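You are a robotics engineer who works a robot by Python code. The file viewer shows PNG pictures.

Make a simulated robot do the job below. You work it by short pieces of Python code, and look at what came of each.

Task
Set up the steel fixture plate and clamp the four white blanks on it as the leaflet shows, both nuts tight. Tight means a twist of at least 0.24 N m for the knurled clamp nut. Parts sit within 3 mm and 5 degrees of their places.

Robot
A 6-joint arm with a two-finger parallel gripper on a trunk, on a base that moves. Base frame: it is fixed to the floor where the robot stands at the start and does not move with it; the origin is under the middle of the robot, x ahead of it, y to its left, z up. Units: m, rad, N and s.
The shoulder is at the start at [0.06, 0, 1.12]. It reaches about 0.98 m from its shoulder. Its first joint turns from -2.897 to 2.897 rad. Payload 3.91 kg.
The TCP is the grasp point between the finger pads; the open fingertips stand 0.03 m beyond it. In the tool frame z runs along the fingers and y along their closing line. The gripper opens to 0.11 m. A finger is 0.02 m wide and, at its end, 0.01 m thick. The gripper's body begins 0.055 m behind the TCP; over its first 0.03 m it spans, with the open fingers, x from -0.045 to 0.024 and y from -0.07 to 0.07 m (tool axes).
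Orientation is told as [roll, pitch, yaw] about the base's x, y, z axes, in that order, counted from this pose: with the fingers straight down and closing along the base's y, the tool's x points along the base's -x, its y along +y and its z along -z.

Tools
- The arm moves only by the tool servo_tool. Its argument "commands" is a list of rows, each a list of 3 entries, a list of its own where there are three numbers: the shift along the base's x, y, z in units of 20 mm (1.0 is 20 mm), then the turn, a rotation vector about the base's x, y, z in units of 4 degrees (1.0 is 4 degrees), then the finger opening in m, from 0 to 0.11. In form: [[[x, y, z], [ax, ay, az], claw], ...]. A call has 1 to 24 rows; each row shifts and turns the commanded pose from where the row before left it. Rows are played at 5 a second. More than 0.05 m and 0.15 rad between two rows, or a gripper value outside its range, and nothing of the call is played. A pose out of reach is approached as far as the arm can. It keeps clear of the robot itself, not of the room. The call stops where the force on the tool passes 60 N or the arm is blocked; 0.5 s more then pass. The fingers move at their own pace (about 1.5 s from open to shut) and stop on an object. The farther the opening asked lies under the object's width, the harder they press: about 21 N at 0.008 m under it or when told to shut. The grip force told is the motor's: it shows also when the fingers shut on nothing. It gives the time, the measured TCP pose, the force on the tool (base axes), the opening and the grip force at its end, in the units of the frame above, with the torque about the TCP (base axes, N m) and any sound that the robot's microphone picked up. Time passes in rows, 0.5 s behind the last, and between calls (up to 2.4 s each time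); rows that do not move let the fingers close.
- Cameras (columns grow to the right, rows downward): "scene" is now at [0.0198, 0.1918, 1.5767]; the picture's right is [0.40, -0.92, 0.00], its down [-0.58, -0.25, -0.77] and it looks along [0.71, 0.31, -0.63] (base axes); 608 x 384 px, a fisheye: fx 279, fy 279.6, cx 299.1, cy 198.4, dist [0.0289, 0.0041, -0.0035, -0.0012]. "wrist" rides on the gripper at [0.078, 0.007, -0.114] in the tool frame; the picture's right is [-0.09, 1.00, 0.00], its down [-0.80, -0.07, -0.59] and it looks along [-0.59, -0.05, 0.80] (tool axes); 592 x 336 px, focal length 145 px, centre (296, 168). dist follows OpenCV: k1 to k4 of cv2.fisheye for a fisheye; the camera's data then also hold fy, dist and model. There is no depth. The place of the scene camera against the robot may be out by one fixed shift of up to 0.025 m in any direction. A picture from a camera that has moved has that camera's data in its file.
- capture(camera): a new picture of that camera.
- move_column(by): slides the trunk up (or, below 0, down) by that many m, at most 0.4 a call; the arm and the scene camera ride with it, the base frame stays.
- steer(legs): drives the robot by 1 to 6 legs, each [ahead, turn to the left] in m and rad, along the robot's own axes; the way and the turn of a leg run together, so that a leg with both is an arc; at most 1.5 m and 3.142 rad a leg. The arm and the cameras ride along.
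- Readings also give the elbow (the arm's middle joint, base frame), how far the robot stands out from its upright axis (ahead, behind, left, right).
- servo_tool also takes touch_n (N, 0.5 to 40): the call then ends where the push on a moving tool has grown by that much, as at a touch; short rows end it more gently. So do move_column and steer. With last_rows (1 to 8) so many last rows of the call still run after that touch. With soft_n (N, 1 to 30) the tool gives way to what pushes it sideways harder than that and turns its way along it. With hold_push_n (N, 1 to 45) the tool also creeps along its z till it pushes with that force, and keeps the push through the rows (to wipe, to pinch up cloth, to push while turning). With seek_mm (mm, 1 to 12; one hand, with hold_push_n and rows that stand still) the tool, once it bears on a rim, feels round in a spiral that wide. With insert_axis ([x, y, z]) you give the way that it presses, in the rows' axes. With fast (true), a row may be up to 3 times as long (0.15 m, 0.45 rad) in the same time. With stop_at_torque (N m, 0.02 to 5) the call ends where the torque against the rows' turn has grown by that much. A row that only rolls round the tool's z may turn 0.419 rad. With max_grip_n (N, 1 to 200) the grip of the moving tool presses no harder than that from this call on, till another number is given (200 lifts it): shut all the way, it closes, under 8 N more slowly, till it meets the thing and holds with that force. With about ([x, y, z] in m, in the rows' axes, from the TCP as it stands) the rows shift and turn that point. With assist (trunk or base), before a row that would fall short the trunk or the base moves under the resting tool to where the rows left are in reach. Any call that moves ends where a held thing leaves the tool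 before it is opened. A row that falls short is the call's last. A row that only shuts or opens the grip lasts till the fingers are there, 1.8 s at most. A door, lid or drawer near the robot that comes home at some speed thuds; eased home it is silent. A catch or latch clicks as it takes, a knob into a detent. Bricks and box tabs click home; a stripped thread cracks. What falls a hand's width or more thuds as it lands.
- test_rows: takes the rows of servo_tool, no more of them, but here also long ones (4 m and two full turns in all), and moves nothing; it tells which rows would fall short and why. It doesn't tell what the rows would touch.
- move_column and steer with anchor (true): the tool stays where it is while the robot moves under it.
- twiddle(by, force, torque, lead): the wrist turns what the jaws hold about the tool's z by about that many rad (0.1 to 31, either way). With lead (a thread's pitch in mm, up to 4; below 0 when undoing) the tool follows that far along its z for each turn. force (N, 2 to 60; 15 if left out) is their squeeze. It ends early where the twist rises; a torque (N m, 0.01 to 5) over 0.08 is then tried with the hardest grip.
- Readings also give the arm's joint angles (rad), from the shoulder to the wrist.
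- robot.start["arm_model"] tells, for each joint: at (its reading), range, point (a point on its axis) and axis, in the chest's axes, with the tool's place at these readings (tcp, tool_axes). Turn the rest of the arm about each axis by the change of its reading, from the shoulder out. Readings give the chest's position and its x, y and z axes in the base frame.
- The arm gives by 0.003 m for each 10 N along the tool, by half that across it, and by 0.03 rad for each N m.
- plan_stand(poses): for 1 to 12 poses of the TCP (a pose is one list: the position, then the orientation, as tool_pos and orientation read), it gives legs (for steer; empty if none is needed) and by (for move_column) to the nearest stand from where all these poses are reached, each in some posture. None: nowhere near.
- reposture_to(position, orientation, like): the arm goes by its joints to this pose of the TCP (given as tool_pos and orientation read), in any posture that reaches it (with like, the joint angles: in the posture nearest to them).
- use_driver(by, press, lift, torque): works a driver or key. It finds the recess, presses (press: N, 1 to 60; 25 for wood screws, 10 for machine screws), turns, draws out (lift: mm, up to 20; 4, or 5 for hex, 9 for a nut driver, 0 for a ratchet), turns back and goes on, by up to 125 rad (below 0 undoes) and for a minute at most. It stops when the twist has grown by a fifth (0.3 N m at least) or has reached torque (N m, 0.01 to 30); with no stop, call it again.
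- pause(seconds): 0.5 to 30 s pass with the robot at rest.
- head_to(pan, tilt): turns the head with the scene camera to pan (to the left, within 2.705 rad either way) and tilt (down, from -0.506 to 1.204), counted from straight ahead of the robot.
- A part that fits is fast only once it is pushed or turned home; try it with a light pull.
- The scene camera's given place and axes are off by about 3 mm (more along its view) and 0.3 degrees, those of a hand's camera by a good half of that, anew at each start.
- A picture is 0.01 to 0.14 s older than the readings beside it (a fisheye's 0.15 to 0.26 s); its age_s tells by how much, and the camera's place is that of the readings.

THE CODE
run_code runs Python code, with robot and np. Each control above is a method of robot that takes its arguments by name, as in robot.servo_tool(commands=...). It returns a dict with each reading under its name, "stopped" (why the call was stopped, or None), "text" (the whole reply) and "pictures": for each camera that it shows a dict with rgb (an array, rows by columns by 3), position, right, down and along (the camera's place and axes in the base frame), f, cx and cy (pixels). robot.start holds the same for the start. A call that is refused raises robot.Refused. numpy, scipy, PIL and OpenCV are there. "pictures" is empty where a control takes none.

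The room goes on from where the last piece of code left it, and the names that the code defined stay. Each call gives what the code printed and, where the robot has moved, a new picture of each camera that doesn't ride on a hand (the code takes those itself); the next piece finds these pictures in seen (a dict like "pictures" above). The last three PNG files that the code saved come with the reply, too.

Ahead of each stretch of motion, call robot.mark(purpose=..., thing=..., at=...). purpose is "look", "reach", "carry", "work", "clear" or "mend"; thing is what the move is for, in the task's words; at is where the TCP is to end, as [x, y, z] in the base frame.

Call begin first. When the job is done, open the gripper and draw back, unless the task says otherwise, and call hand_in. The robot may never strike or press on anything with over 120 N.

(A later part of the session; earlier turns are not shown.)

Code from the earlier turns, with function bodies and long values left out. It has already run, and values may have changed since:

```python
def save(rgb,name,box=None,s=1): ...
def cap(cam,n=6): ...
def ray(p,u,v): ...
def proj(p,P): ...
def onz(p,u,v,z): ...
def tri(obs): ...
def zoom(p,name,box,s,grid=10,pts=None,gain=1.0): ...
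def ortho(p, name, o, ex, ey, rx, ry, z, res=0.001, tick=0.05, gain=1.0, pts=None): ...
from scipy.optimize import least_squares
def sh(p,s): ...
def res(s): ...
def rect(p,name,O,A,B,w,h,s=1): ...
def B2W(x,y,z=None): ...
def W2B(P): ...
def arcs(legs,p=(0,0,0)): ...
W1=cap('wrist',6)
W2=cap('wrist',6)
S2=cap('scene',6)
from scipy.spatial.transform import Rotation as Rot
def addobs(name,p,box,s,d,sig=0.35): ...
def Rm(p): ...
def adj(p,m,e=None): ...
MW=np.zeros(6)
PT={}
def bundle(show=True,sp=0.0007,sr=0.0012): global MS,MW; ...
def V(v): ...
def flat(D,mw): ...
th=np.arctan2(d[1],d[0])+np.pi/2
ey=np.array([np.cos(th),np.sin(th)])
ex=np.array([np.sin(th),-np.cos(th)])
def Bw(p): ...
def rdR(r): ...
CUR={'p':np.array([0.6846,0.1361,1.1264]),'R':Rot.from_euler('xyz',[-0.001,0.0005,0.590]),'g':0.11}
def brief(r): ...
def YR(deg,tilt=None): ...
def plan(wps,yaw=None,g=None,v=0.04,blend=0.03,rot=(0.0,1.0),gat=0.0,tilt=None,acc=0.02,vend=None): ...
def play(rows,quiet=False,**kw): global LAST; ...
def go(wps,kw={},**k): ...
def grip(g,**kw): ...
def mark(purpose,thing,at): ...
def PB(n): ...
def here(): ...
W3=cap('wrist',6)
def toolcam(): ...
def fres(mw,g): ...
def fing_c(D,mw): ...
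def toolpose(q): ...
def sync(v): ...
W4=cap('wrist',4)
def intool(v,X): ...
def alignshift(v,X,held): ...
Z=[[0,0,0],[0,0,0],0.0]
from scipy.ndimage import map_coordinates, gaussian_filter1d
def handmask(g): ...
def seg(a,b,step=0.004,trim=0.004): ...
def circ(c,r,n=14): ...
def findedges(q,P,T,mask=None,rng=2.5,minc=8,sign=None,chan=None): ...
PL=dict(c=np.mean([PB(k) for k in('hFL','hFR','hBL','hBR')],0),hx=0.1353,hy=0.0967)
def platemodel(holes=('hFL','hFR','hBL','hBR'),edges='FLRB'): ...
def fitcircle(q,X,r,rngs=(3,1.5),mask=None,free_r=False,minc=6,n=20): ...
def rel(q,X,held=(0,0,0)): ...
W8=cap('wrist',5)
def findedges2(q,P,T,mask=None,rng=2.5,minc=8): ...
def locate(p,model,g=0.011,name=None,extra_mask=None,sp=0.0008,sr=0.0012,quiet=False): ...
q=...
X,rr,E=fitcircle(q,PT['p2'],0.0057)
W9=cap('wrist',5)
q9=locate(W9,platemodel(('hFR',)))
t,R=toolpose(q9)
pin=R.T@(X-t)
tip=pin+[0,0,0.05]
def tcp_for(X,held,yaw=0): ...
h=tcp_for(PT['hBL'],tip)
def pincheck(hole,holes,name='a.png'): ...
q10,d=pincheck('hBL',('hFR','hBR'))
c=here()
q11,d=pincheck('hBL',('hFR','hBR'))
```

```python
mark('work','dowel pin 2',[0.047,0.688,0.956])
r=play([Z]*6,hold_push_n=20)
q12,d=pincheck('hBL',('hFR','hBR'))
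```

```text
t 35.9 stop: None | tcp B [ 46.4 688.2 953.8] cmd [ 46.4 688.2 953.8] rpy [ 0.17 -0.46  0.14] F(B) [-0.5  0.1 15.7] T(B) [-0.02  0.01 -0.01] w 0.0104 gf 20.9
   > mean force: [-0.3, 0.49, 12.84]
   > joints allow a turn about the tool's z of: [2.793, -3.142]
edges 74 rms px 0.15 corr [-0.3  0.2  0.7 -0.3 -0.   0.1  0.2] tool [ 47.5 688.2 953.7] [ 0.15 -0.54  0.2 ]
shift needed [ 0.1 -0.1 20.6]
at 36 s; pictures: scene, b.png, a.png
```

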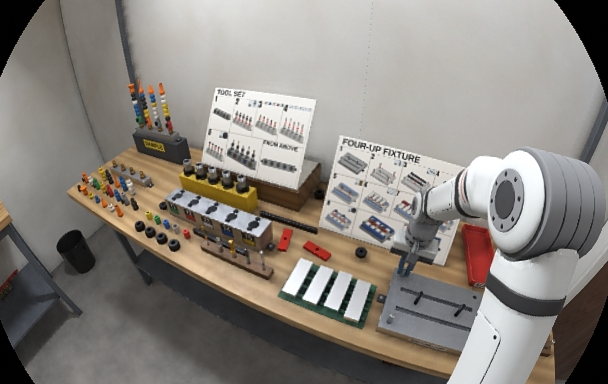

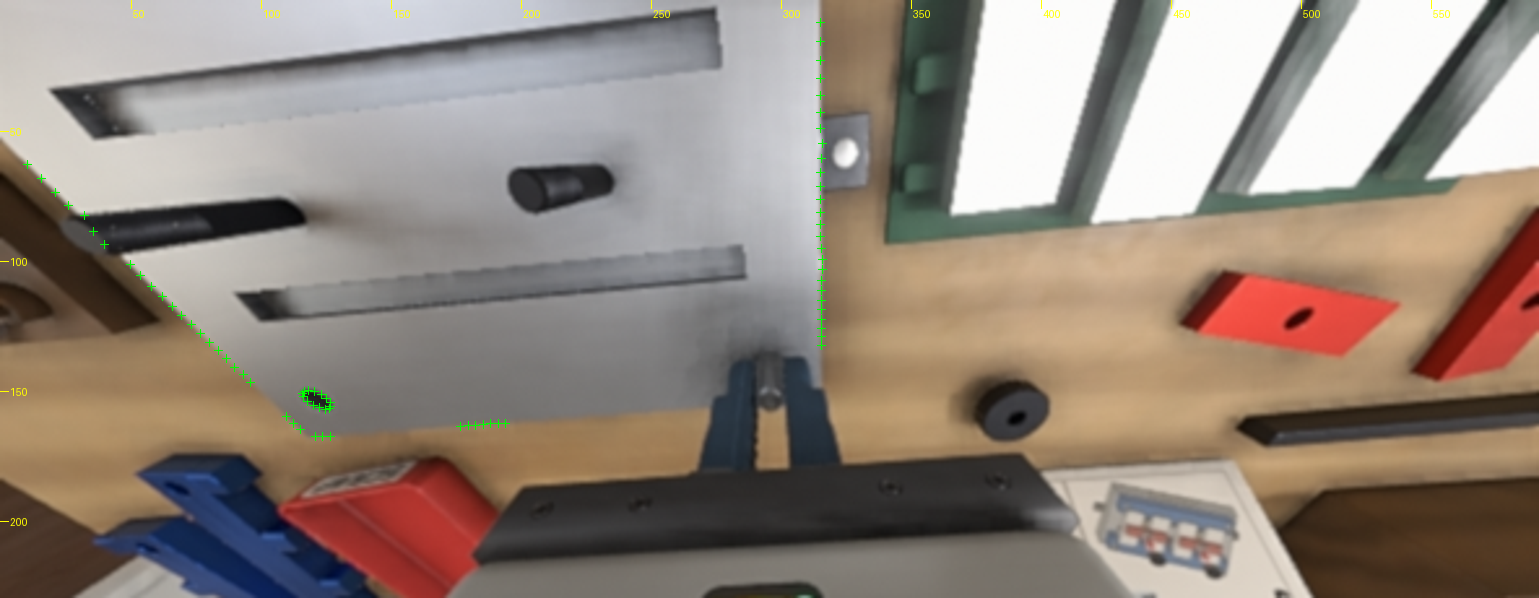

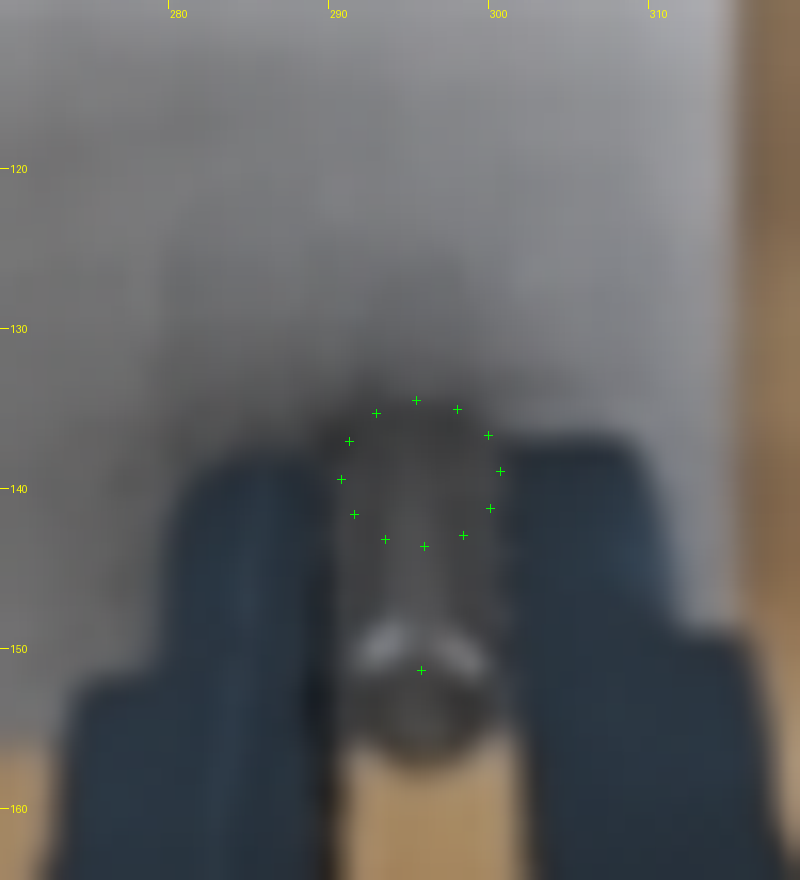

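```python
def syncq(q): CUR['p']=toolpose(q)[0].copy()
def release(g,up=0.0): return play([[[0,0,up/0.02],[0,0,0],float(g)]]+([[[0,0,0],[0,0,0],float(g)]] if up else []),quiet=True)
syncq(q12); CUR['p'][2]-=0.003
p=PB('p3'); c=here()
mark('clear','dowel pin 2',[c[0],c[1],1.0])
release(0.028,0.003)
mark('reach','dowel pin 3',[p[0],p[1],p[2]+0.017])
go([[c[0],c[1],1.015],[p[0],p[1],1.015],[p[0],p[1],p[2]+0.040]],blend=0.03,vend=0.012)
def pinlook(n):
    W=cap('wrist',5); q=locate(W,platemodel(('hFR',)),g=0.028)
    X,rr,E=fitcircle(q,PT[n],0.0057,rngs=(4,2,1.5)); d=rel(q,X); print(np.round(W2B(X)*1000,1),np.round(d*1000,1))
    zoom(q,'a.png',(200,100,380,190),8,pts=E,gain=1.2); return q,X,d
q13,X,d=pinlook('p3')
```

```text
t 40.3 stop: None | tcp B [472.7 590.8 968.4] cmd [473.5 591.7 973.4] rpy [ 0.29 -0.34  0.14] F(B) [ 0.6  0.6 -0.1] T(B) [-0.02 -0.03 -0.01] w 0.0276 gf 0.0
   > joints allow a turn about the tool's z of: [3.665, -2.269]
edges 143 rms px 0.13 corr [-0.3  0.6 -0.2 -0.5  0.5  0.   0.3] tool [473.  589.9 968.8] [ 0.25 -0.48  0.25]
[473.3 591.9 933.4] [  0.3   2.  -35.4]
at 40 s; pictures: scene, a.png
```

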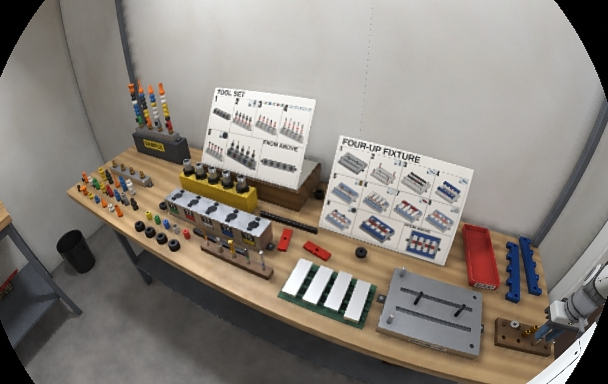

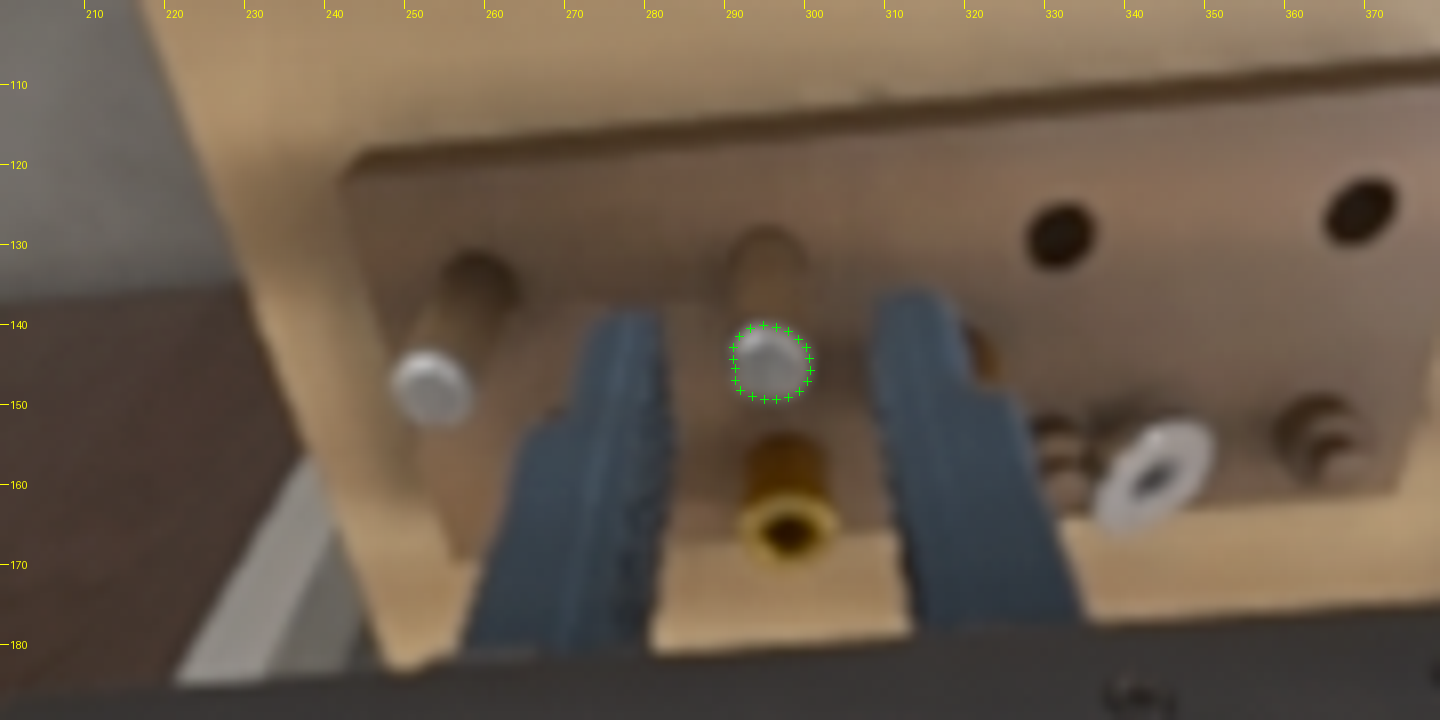

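```python
syncq(q13); c=here()
go([c+[d[0],d[1]-0.0007,-0.010],c+[d[0],d[1]-0.0007,d[2]+0.017]],v=0.012,acc=0.01,blend=0.004,yaw=None)
grip(0.0)
W14=cap('wrist',5); q14=locate(W14,platemodel(('hFR',)))
t,R=toolpose(q14); pin=R.T@(X-t); print('pin in tool',np.round(pin*1000,1))
zoom(W14,'c.png',(270,110,320,165),12,gain=1.3,pts=[proj(toolcam(),pin)])
pin[1]=-0.0002; tip=pin+[0,0,0.05]
h=tcp_for(PT['hBR'],tip); syncq(q14); c=here()
mark('carry','dowel pin 3',h-[0,0,0.016])
go([[c[0],c[1],1.008],[h[0],h[1],1.008],h+[0,0,0.006]],blend=0.025,vend=0.010)
q15,d=pincheck('hBR',('hFR',))
```

```text
t 41.2 stop: None | tcp B [472.  592.4 951. ] cmd [473.3 591.2 950.4] rpy [ 0.17 -0.34  0.14] F(B) [-0.3  0.2 -0.2] T(B) [-0.01  0.03  0.  ] w 0.0276 gf 0.1
   > joints allow a turn about the tool's z of: [3.665, -2.269]
t 42.0 stop: None | tcp B [472.4 594.3 950.8] cmd [473.3 591.2 950.4] rpy [ 0.17 -0.34  0.14] F(B) [0.1 0.  0.6] T(B) [-0.04  0.01 -0.02] w 0.0107 gf 21.1
   > mean force: [0.26, -0.27, 0.07]
   > joints allow a turn about the tool's z of: [3.665, -2.269]
edges 135 rms px 0.11 corr [-0.1  0.6  0.1 -0.2  0.1  0.3  0.2] tool [473.8 591.8 950.8] [ 0.16 -0.47  0.15]
pin in tool [ 0.1  0.5 17.4]
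t 44.6 stop: None | tcp B [269.6 689.3 982.2] cmd [271.1 687.7 981.5] rpy [ 0.11 -0.34  0.37] F(B) [ 0.4  0.4 -0.3] T(B) [-0.02  0.02 -0.01] w 0.0107 gf 21.3
   > joints allow a turn about the tool's z of: [3.142, -2.793]
edges 108 rms px 0.1 corr [ 0.2 -1.3  0.1 -0.6 -0.2  0.5 -0. ] tool [271.7 688.  982. ] [ 0.09 -0.39  0.25]
shift needed [-0.5 -0.7 -6.5]
at 45 s; pictures: scene, c.png, b.png, a.png
```

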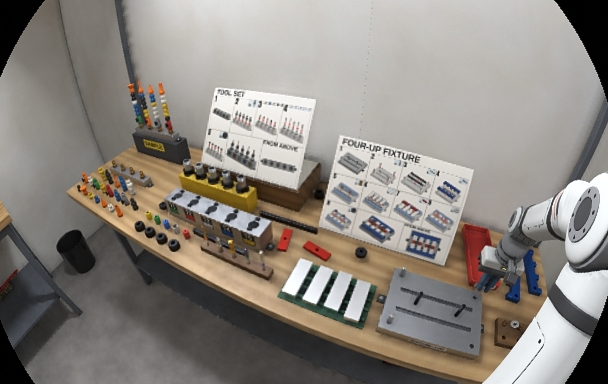

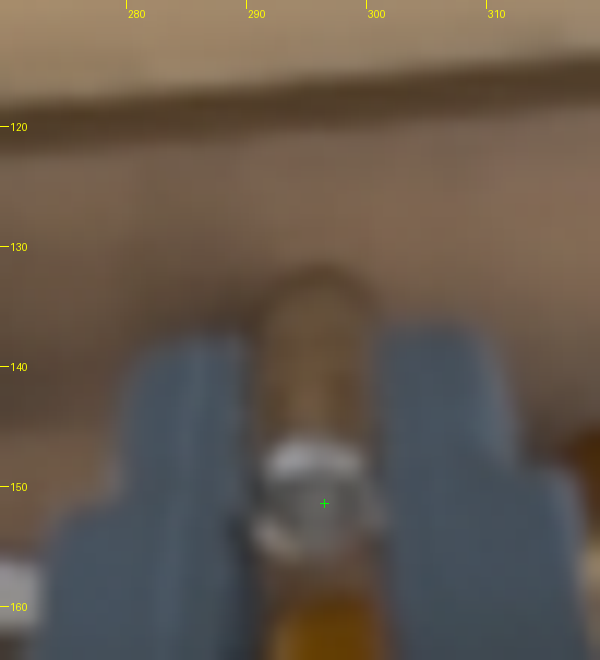

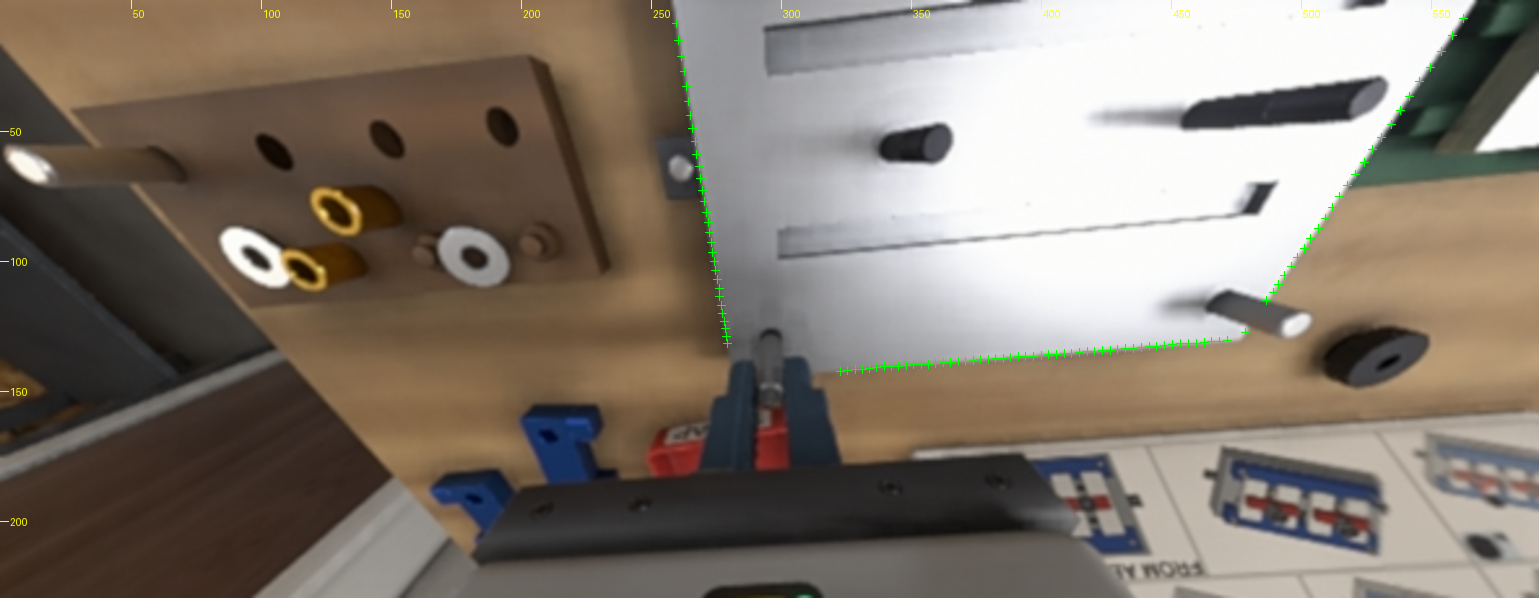

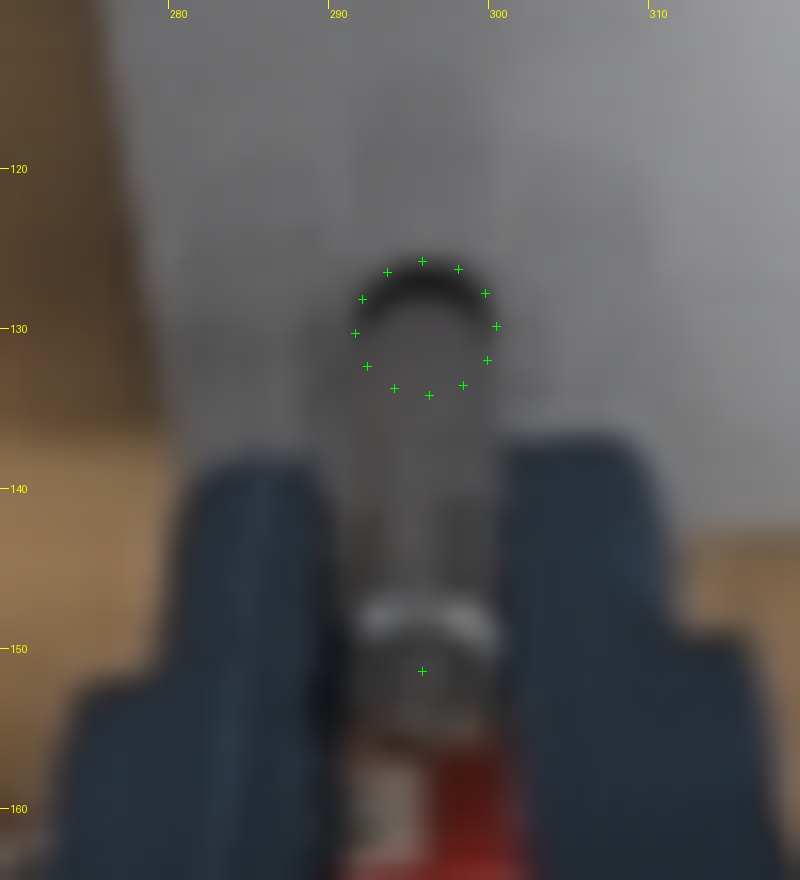

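```python
syncq(q15); c=here()
r=go([c+[-0.0003,-0.0005,-0.003],c+[-0.0003,-0.0005,d[2]-0.020]],v=0.004,acc=0.004,blend=0.001,kw=dict(touch_n=7))
q16,d=pincheck('hBR',('hFR',))
```

```text
t 47.0 stop: stopped in row 8: the force on the tool changed by as much as was asked; the commanded pose now lies on the row's line, as far along as the tool got | tcp B [269.8 689.5 958.6] cmd [269.8 689.5 958.6] rpy [ 0.11 -0.34  0.37] F(B) [-0.2  0.2  2.3] T(B) [-0.01  0.03  0.02] w 0.0107 gf 20.9
   > joints allow a turn about the tool's z of: [3.142, -2.793]
   > stopped in row 8: the force on the tool changed by as much as was asked; the commanded pose now lies on the row's line, as far along as the tool got
edges 98 rms px 0.12 corr [-0.2 -0.4  0.1 -0.2 -0.   0.6  0. ] tool [271.6 687.5 959.4] [ 0.1  -0.37  0.25]
shift needed [-0.4 -0.2 16.1]
at 47 s; pictures: scene, b.png, a.png
```

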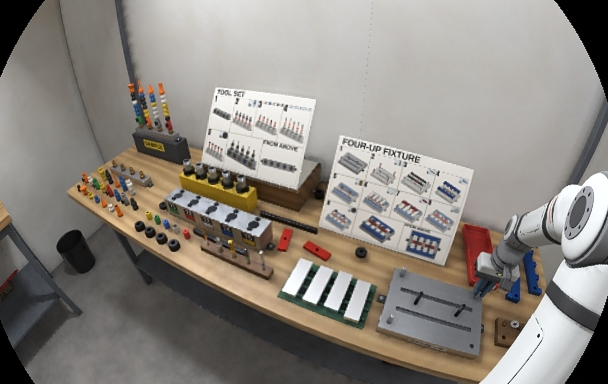

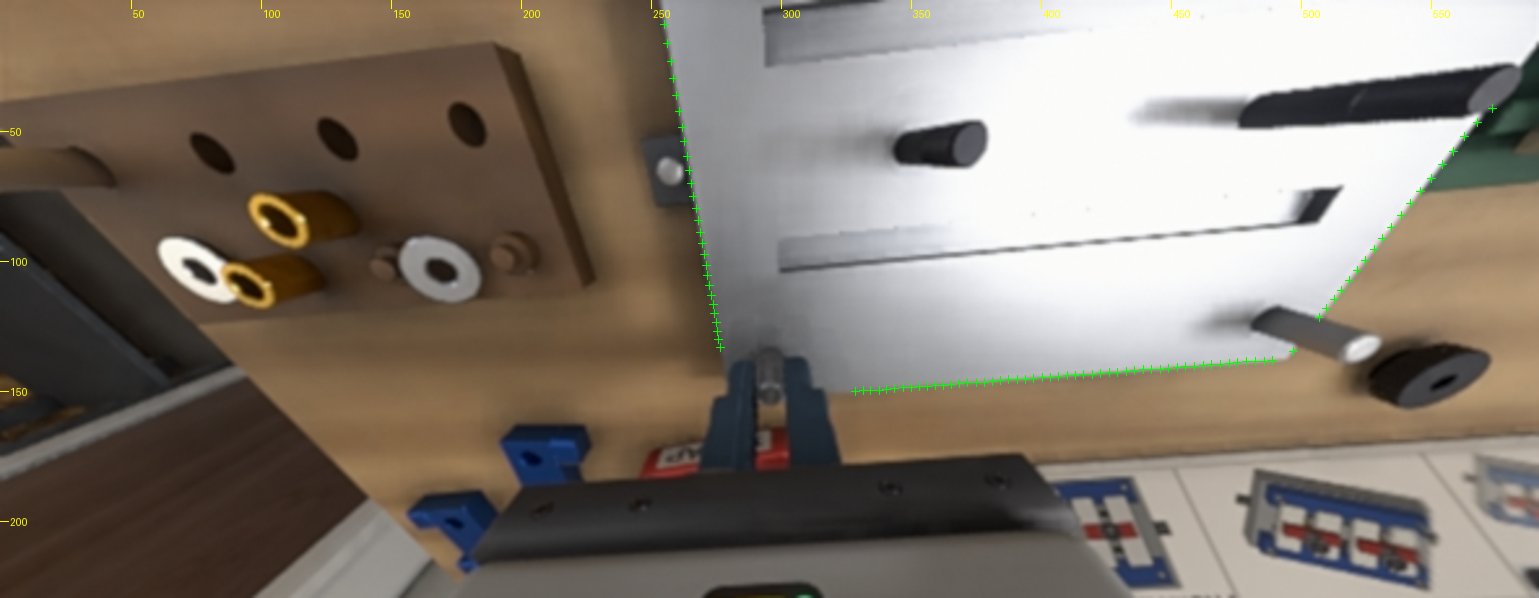

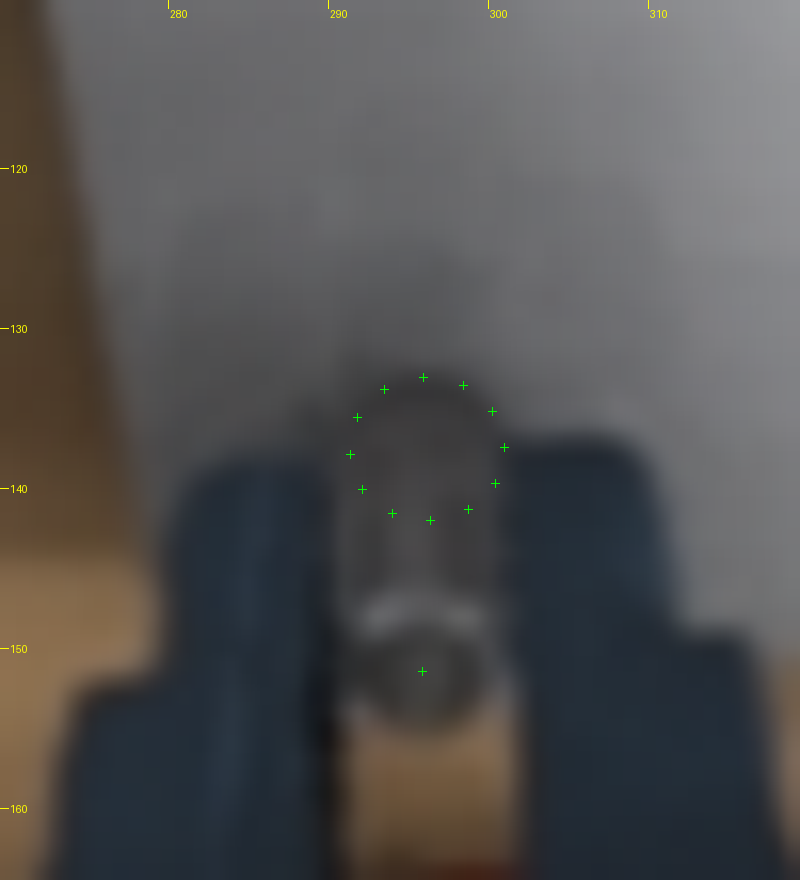

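```python
syncq(q16); p=PB('p4'); c=here()
mark('clear','dowel pin 3',[c[0],c[1],0.995])
release(0.028)
mark('reach','dowel pin 4',[p[0],p[1],p[2]+0.017])
go([[c[0],c[1],1.005],[p[0],p[1],1.005],[p[0],p[1],p[2]+0.040]],blend=0.025,vend=0.012)
q17,X,d=pinlook('p4')
```

```text
t 50.4 stop: None | tcp B [519.  592.3 972.6] cmd [523.  591.3 973.7] rpy [ 0.17 -0.34  0.37] F(B) [ 0.1  0.3 -0.2] T(B) [-0.02 -0.01 -0.02] w 0.0274 gf 0.1
   > joints allow a turn about the tool's z of: [3.665, -2.094]
edges 129 rms px 0.11 corr [-0.9 -0.2 -0.2 -0.5  0.6  0.7  0.3] tool [520.3 590.7 973.1] [ 0.12 -0.32  0.18]
[522.9 591.5 933.7] [  2.6   0.8 -39.4]
at 50 s; pictures: scene, a.png
```

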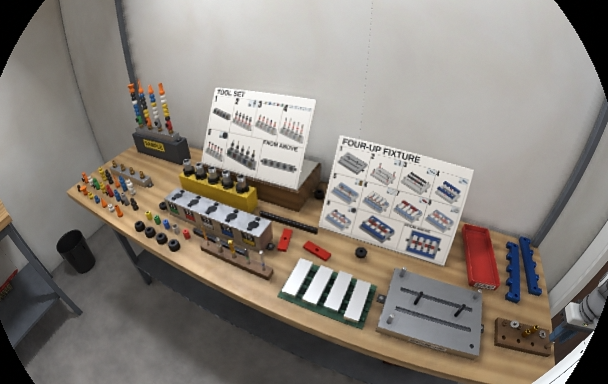

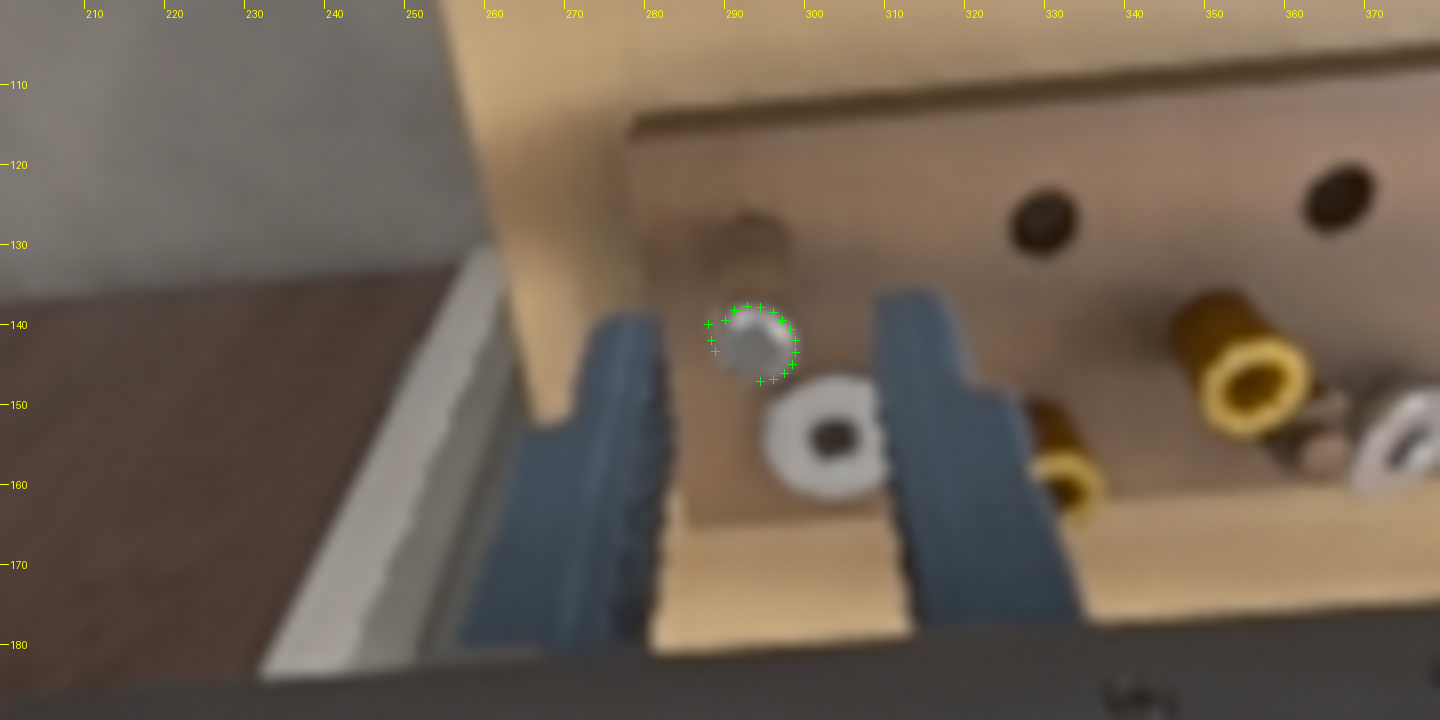

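```python
syncq(q17); c=here(); d[0]=0.0020
go([c+[d[0],d[1]-0.0005,-0.010],c+[d[0],d[1]-0.0005,d[2]+0.017]],v=0.012,acc=0.01,blend=0.004,yaw=None)
grip(0.0)
W18=cap('wrist',5); q18=locate(W18,platemodel(('hFR',)))
t,R=toolpose(q18); pin=R.T@(X-t); print('pin in tool',np.round(pin*1000,1))
zoom(W18,'c.png',(270,110,320,165),12,gain=1.3,pts=[proj(toolcam(),pin)])
pin[1]=-0.0002; tip=pin+[0,0,0.05]
h=tcp_for(PT['hFR'],tip); syncq(q18); c=here()
mark('carry','dowel pin 4',h-[0,0,0.016])
go([[c[0],c[1],1.012],[h[0],h[1],1.012],h+[0,0,0.006]],blend=0.025,vend=0.010)
q19,d=pincheck('hFR',())
```

```text
t 51.5 stop: None | tcp B [524.  592.6 951.1] cmd [522.3 591.  950.7] rpy [ 0.11 -0.34  0.37] F(B) [-0.7  0.4  0. ] T(B) [-0.03 -0.01 -0.01] w 0.0274 gf 0.0
   > joints allow a turn about the tool's z of: [3.665, -2.094]
t 52.2 stop: None | tcp B [524.1 592.8 950.9] cmd [522.3 591.  950.7] rpy [ 0.11 -0.34  0.37] F(B) [-0.8  0.8  0.3] T(B) [ 0.01 -0.01  0.02] w 0.011 gf 20.9
   > mean force: [-0.12, -0.2, -0.16]
   > joints allow a turn about the tool's z of: [3.665, -2.094]
edges 111 rms px 0.1 corr [ 0.3  0.6 -0.4 -0.5  0.2 -0.2  0.3] tool [524.3 591.  951.3] [ 0.15 -0.26  0.25]
pin in tool [-0.4  1.4 17.6]
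t 54.9 stop: None | tcp B [267.1 537.  979.9] cmd [270.6 536.5 981.7] rpy [ 0.11 -0.34  0.37] F(B) [-0.  -1.2 -0.6] T(B) [ 0.02 -0.05  0.01] w 0.011 gf 20.8
   > joints allow a turn about the tool's z of: [3.316, -2.618]
edges 117 rms px 0.22 corr [ 0.9 -0.3  1.3  0.7 -0.9  0.4  0.2] tool [269.8 537.  980.9] [ 0.11 -0.35  0.17]
shift needed [ 1.  -0.9 -5.1]
at 55 s; pictures: scene, c.png, b.png, a.png
```

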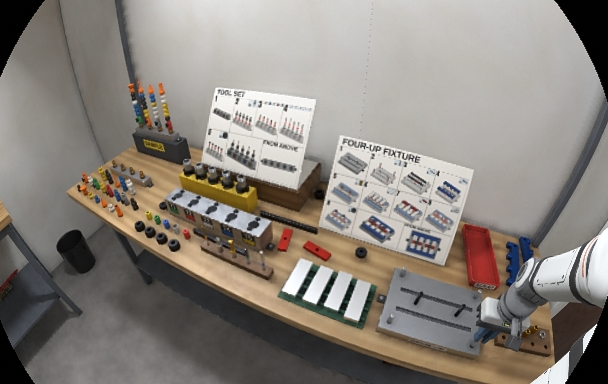

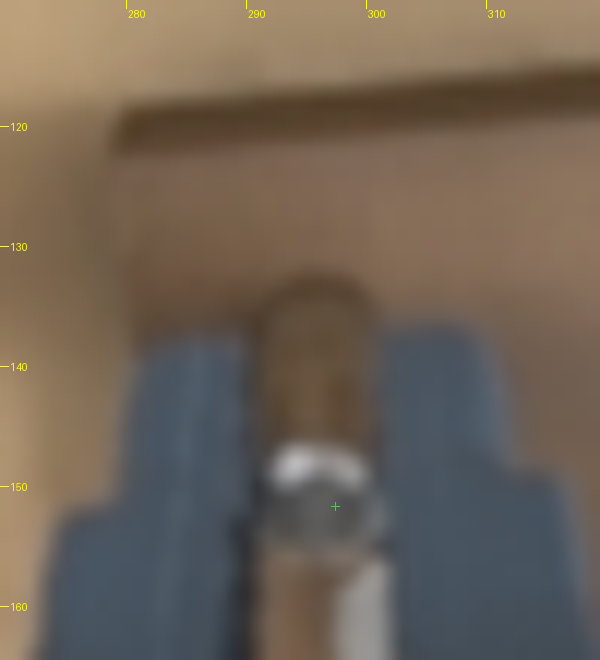

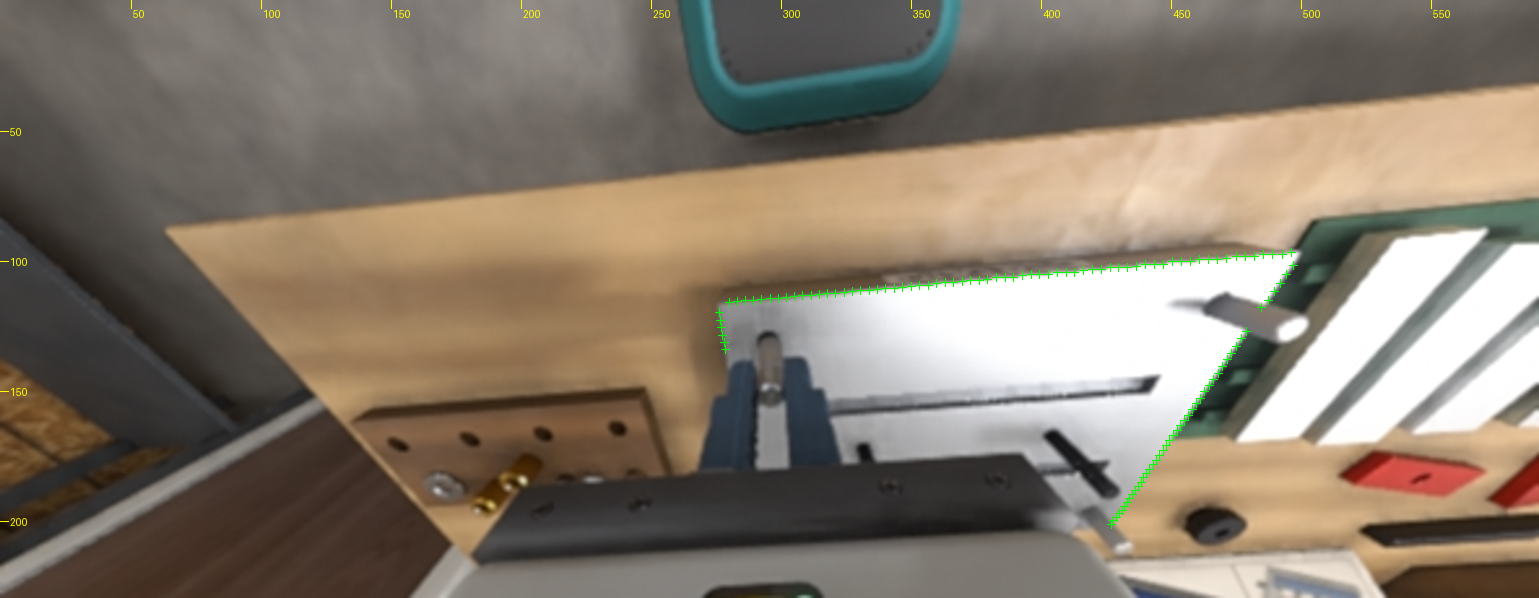

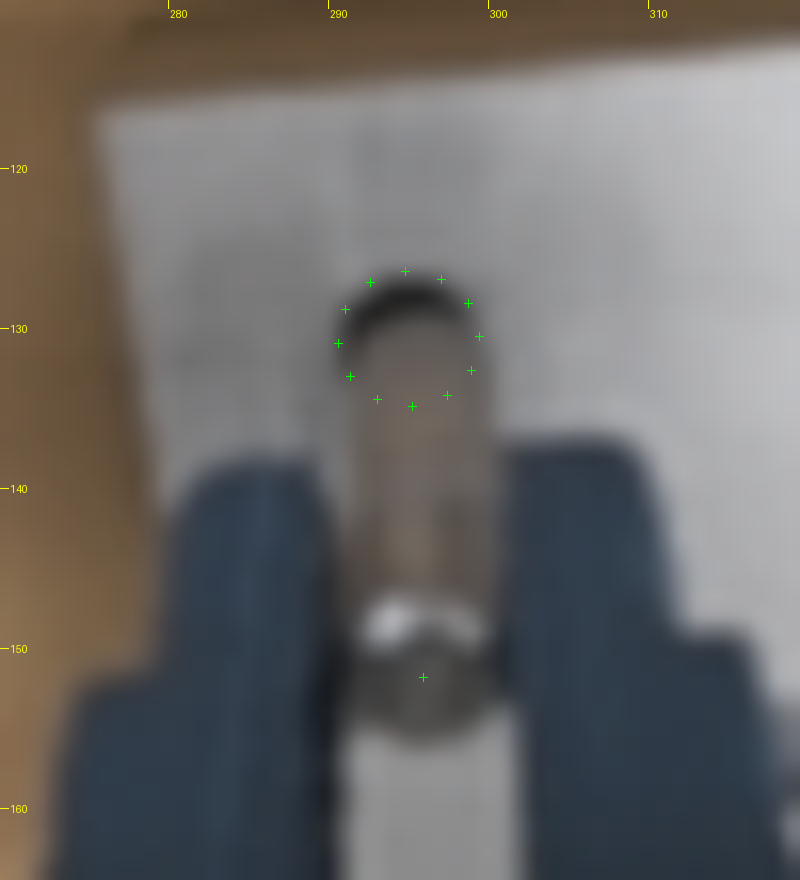

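```python
syncq(q19); c=here()
r=go([c+[0.0008,-0.0008,-0.003],c+[0.0008,-0.0008,d[2]-0.020]],v=0.004,acc=0.004,blend=0.001,kw=dict(touch_n=7))
q20,d=pincheck('hFR',())
```

```text
t 56.9 stop: stopped in row 7: the force on the tool changed by as much as was asked; the commanded pose now lies on the row's line, as far along as the tool got | tcp B [270.1 538.2 959.2] cmd [270.1 538.2 959.2] rpy [ 0.11 -0.34  0.37] F(B) [ 0.2 -1.4  1. ] T(B) [-0.02 -0.02  0.02] w 0.011 gf 21.4
   > joints allow a turn about the tool's z of: [3.316, -2.618]
   > stopped in row 7: the force on the tool changed by as much as was asked; the commanded pose now lies on the row's line, as far along as the tool got
edges 112 rms px 0.18 corr [ 0.8  0.3 -0.3 -0.1 -0.6  0.1  0.3] tool [271.4 536.4 959.7] [ 0.08 -0.38  0.22]
shift needed [-0.7 -0.3 16. ]
at 57 s; pictures: scene, b.png, a.png
```

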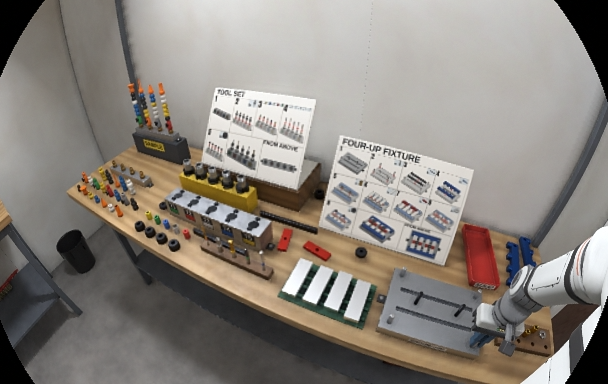

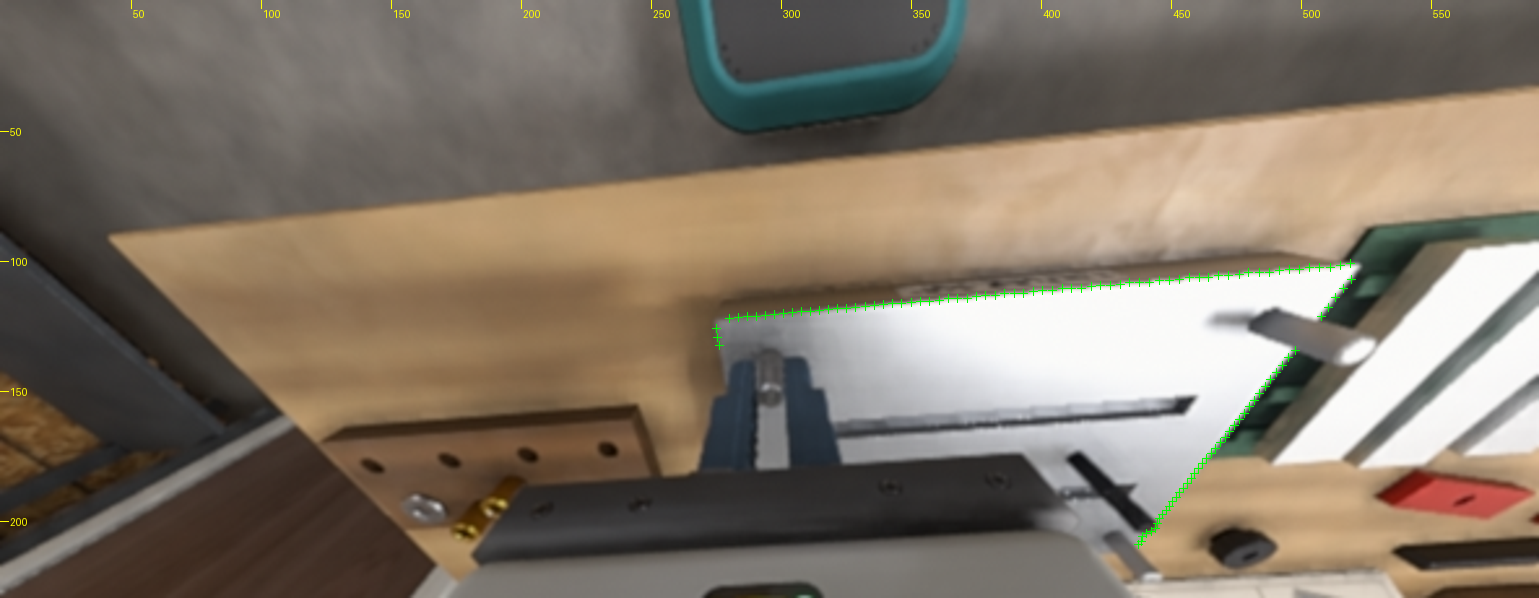

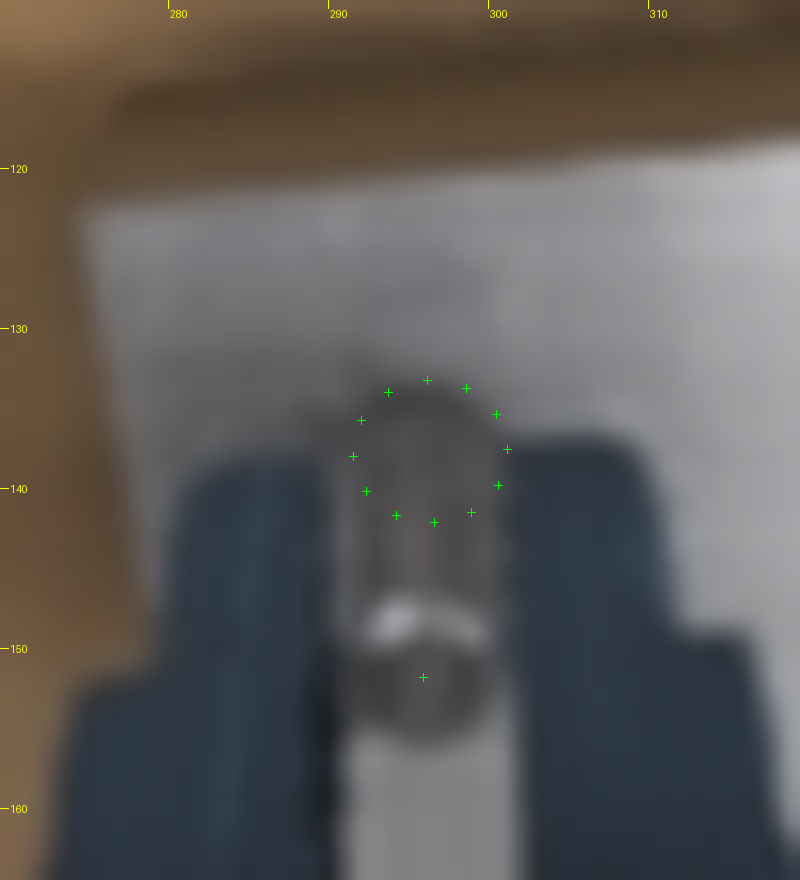

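```python
zp=PL['c'][2]
def orth(q,name,rx,ry,z,res=0.00025,tick=0.01,**k): return ortho(q,name,(0,0),ex,ey,rx,ry,z,res=res,tick=tick,**k)
orth(q10,'a.png',(0.02,0.30),(0.55,0.67),zp,res=0.0002);
S2a=V('S2')
zoom(S2,'b.png',(140,170,330,290),8,gain=1.4)
zoom(W1,'c.png',(440,0,592,160),8,gain=1.4)
```

```text
at 57 s; pictures: a.png, b.png, c.png
```

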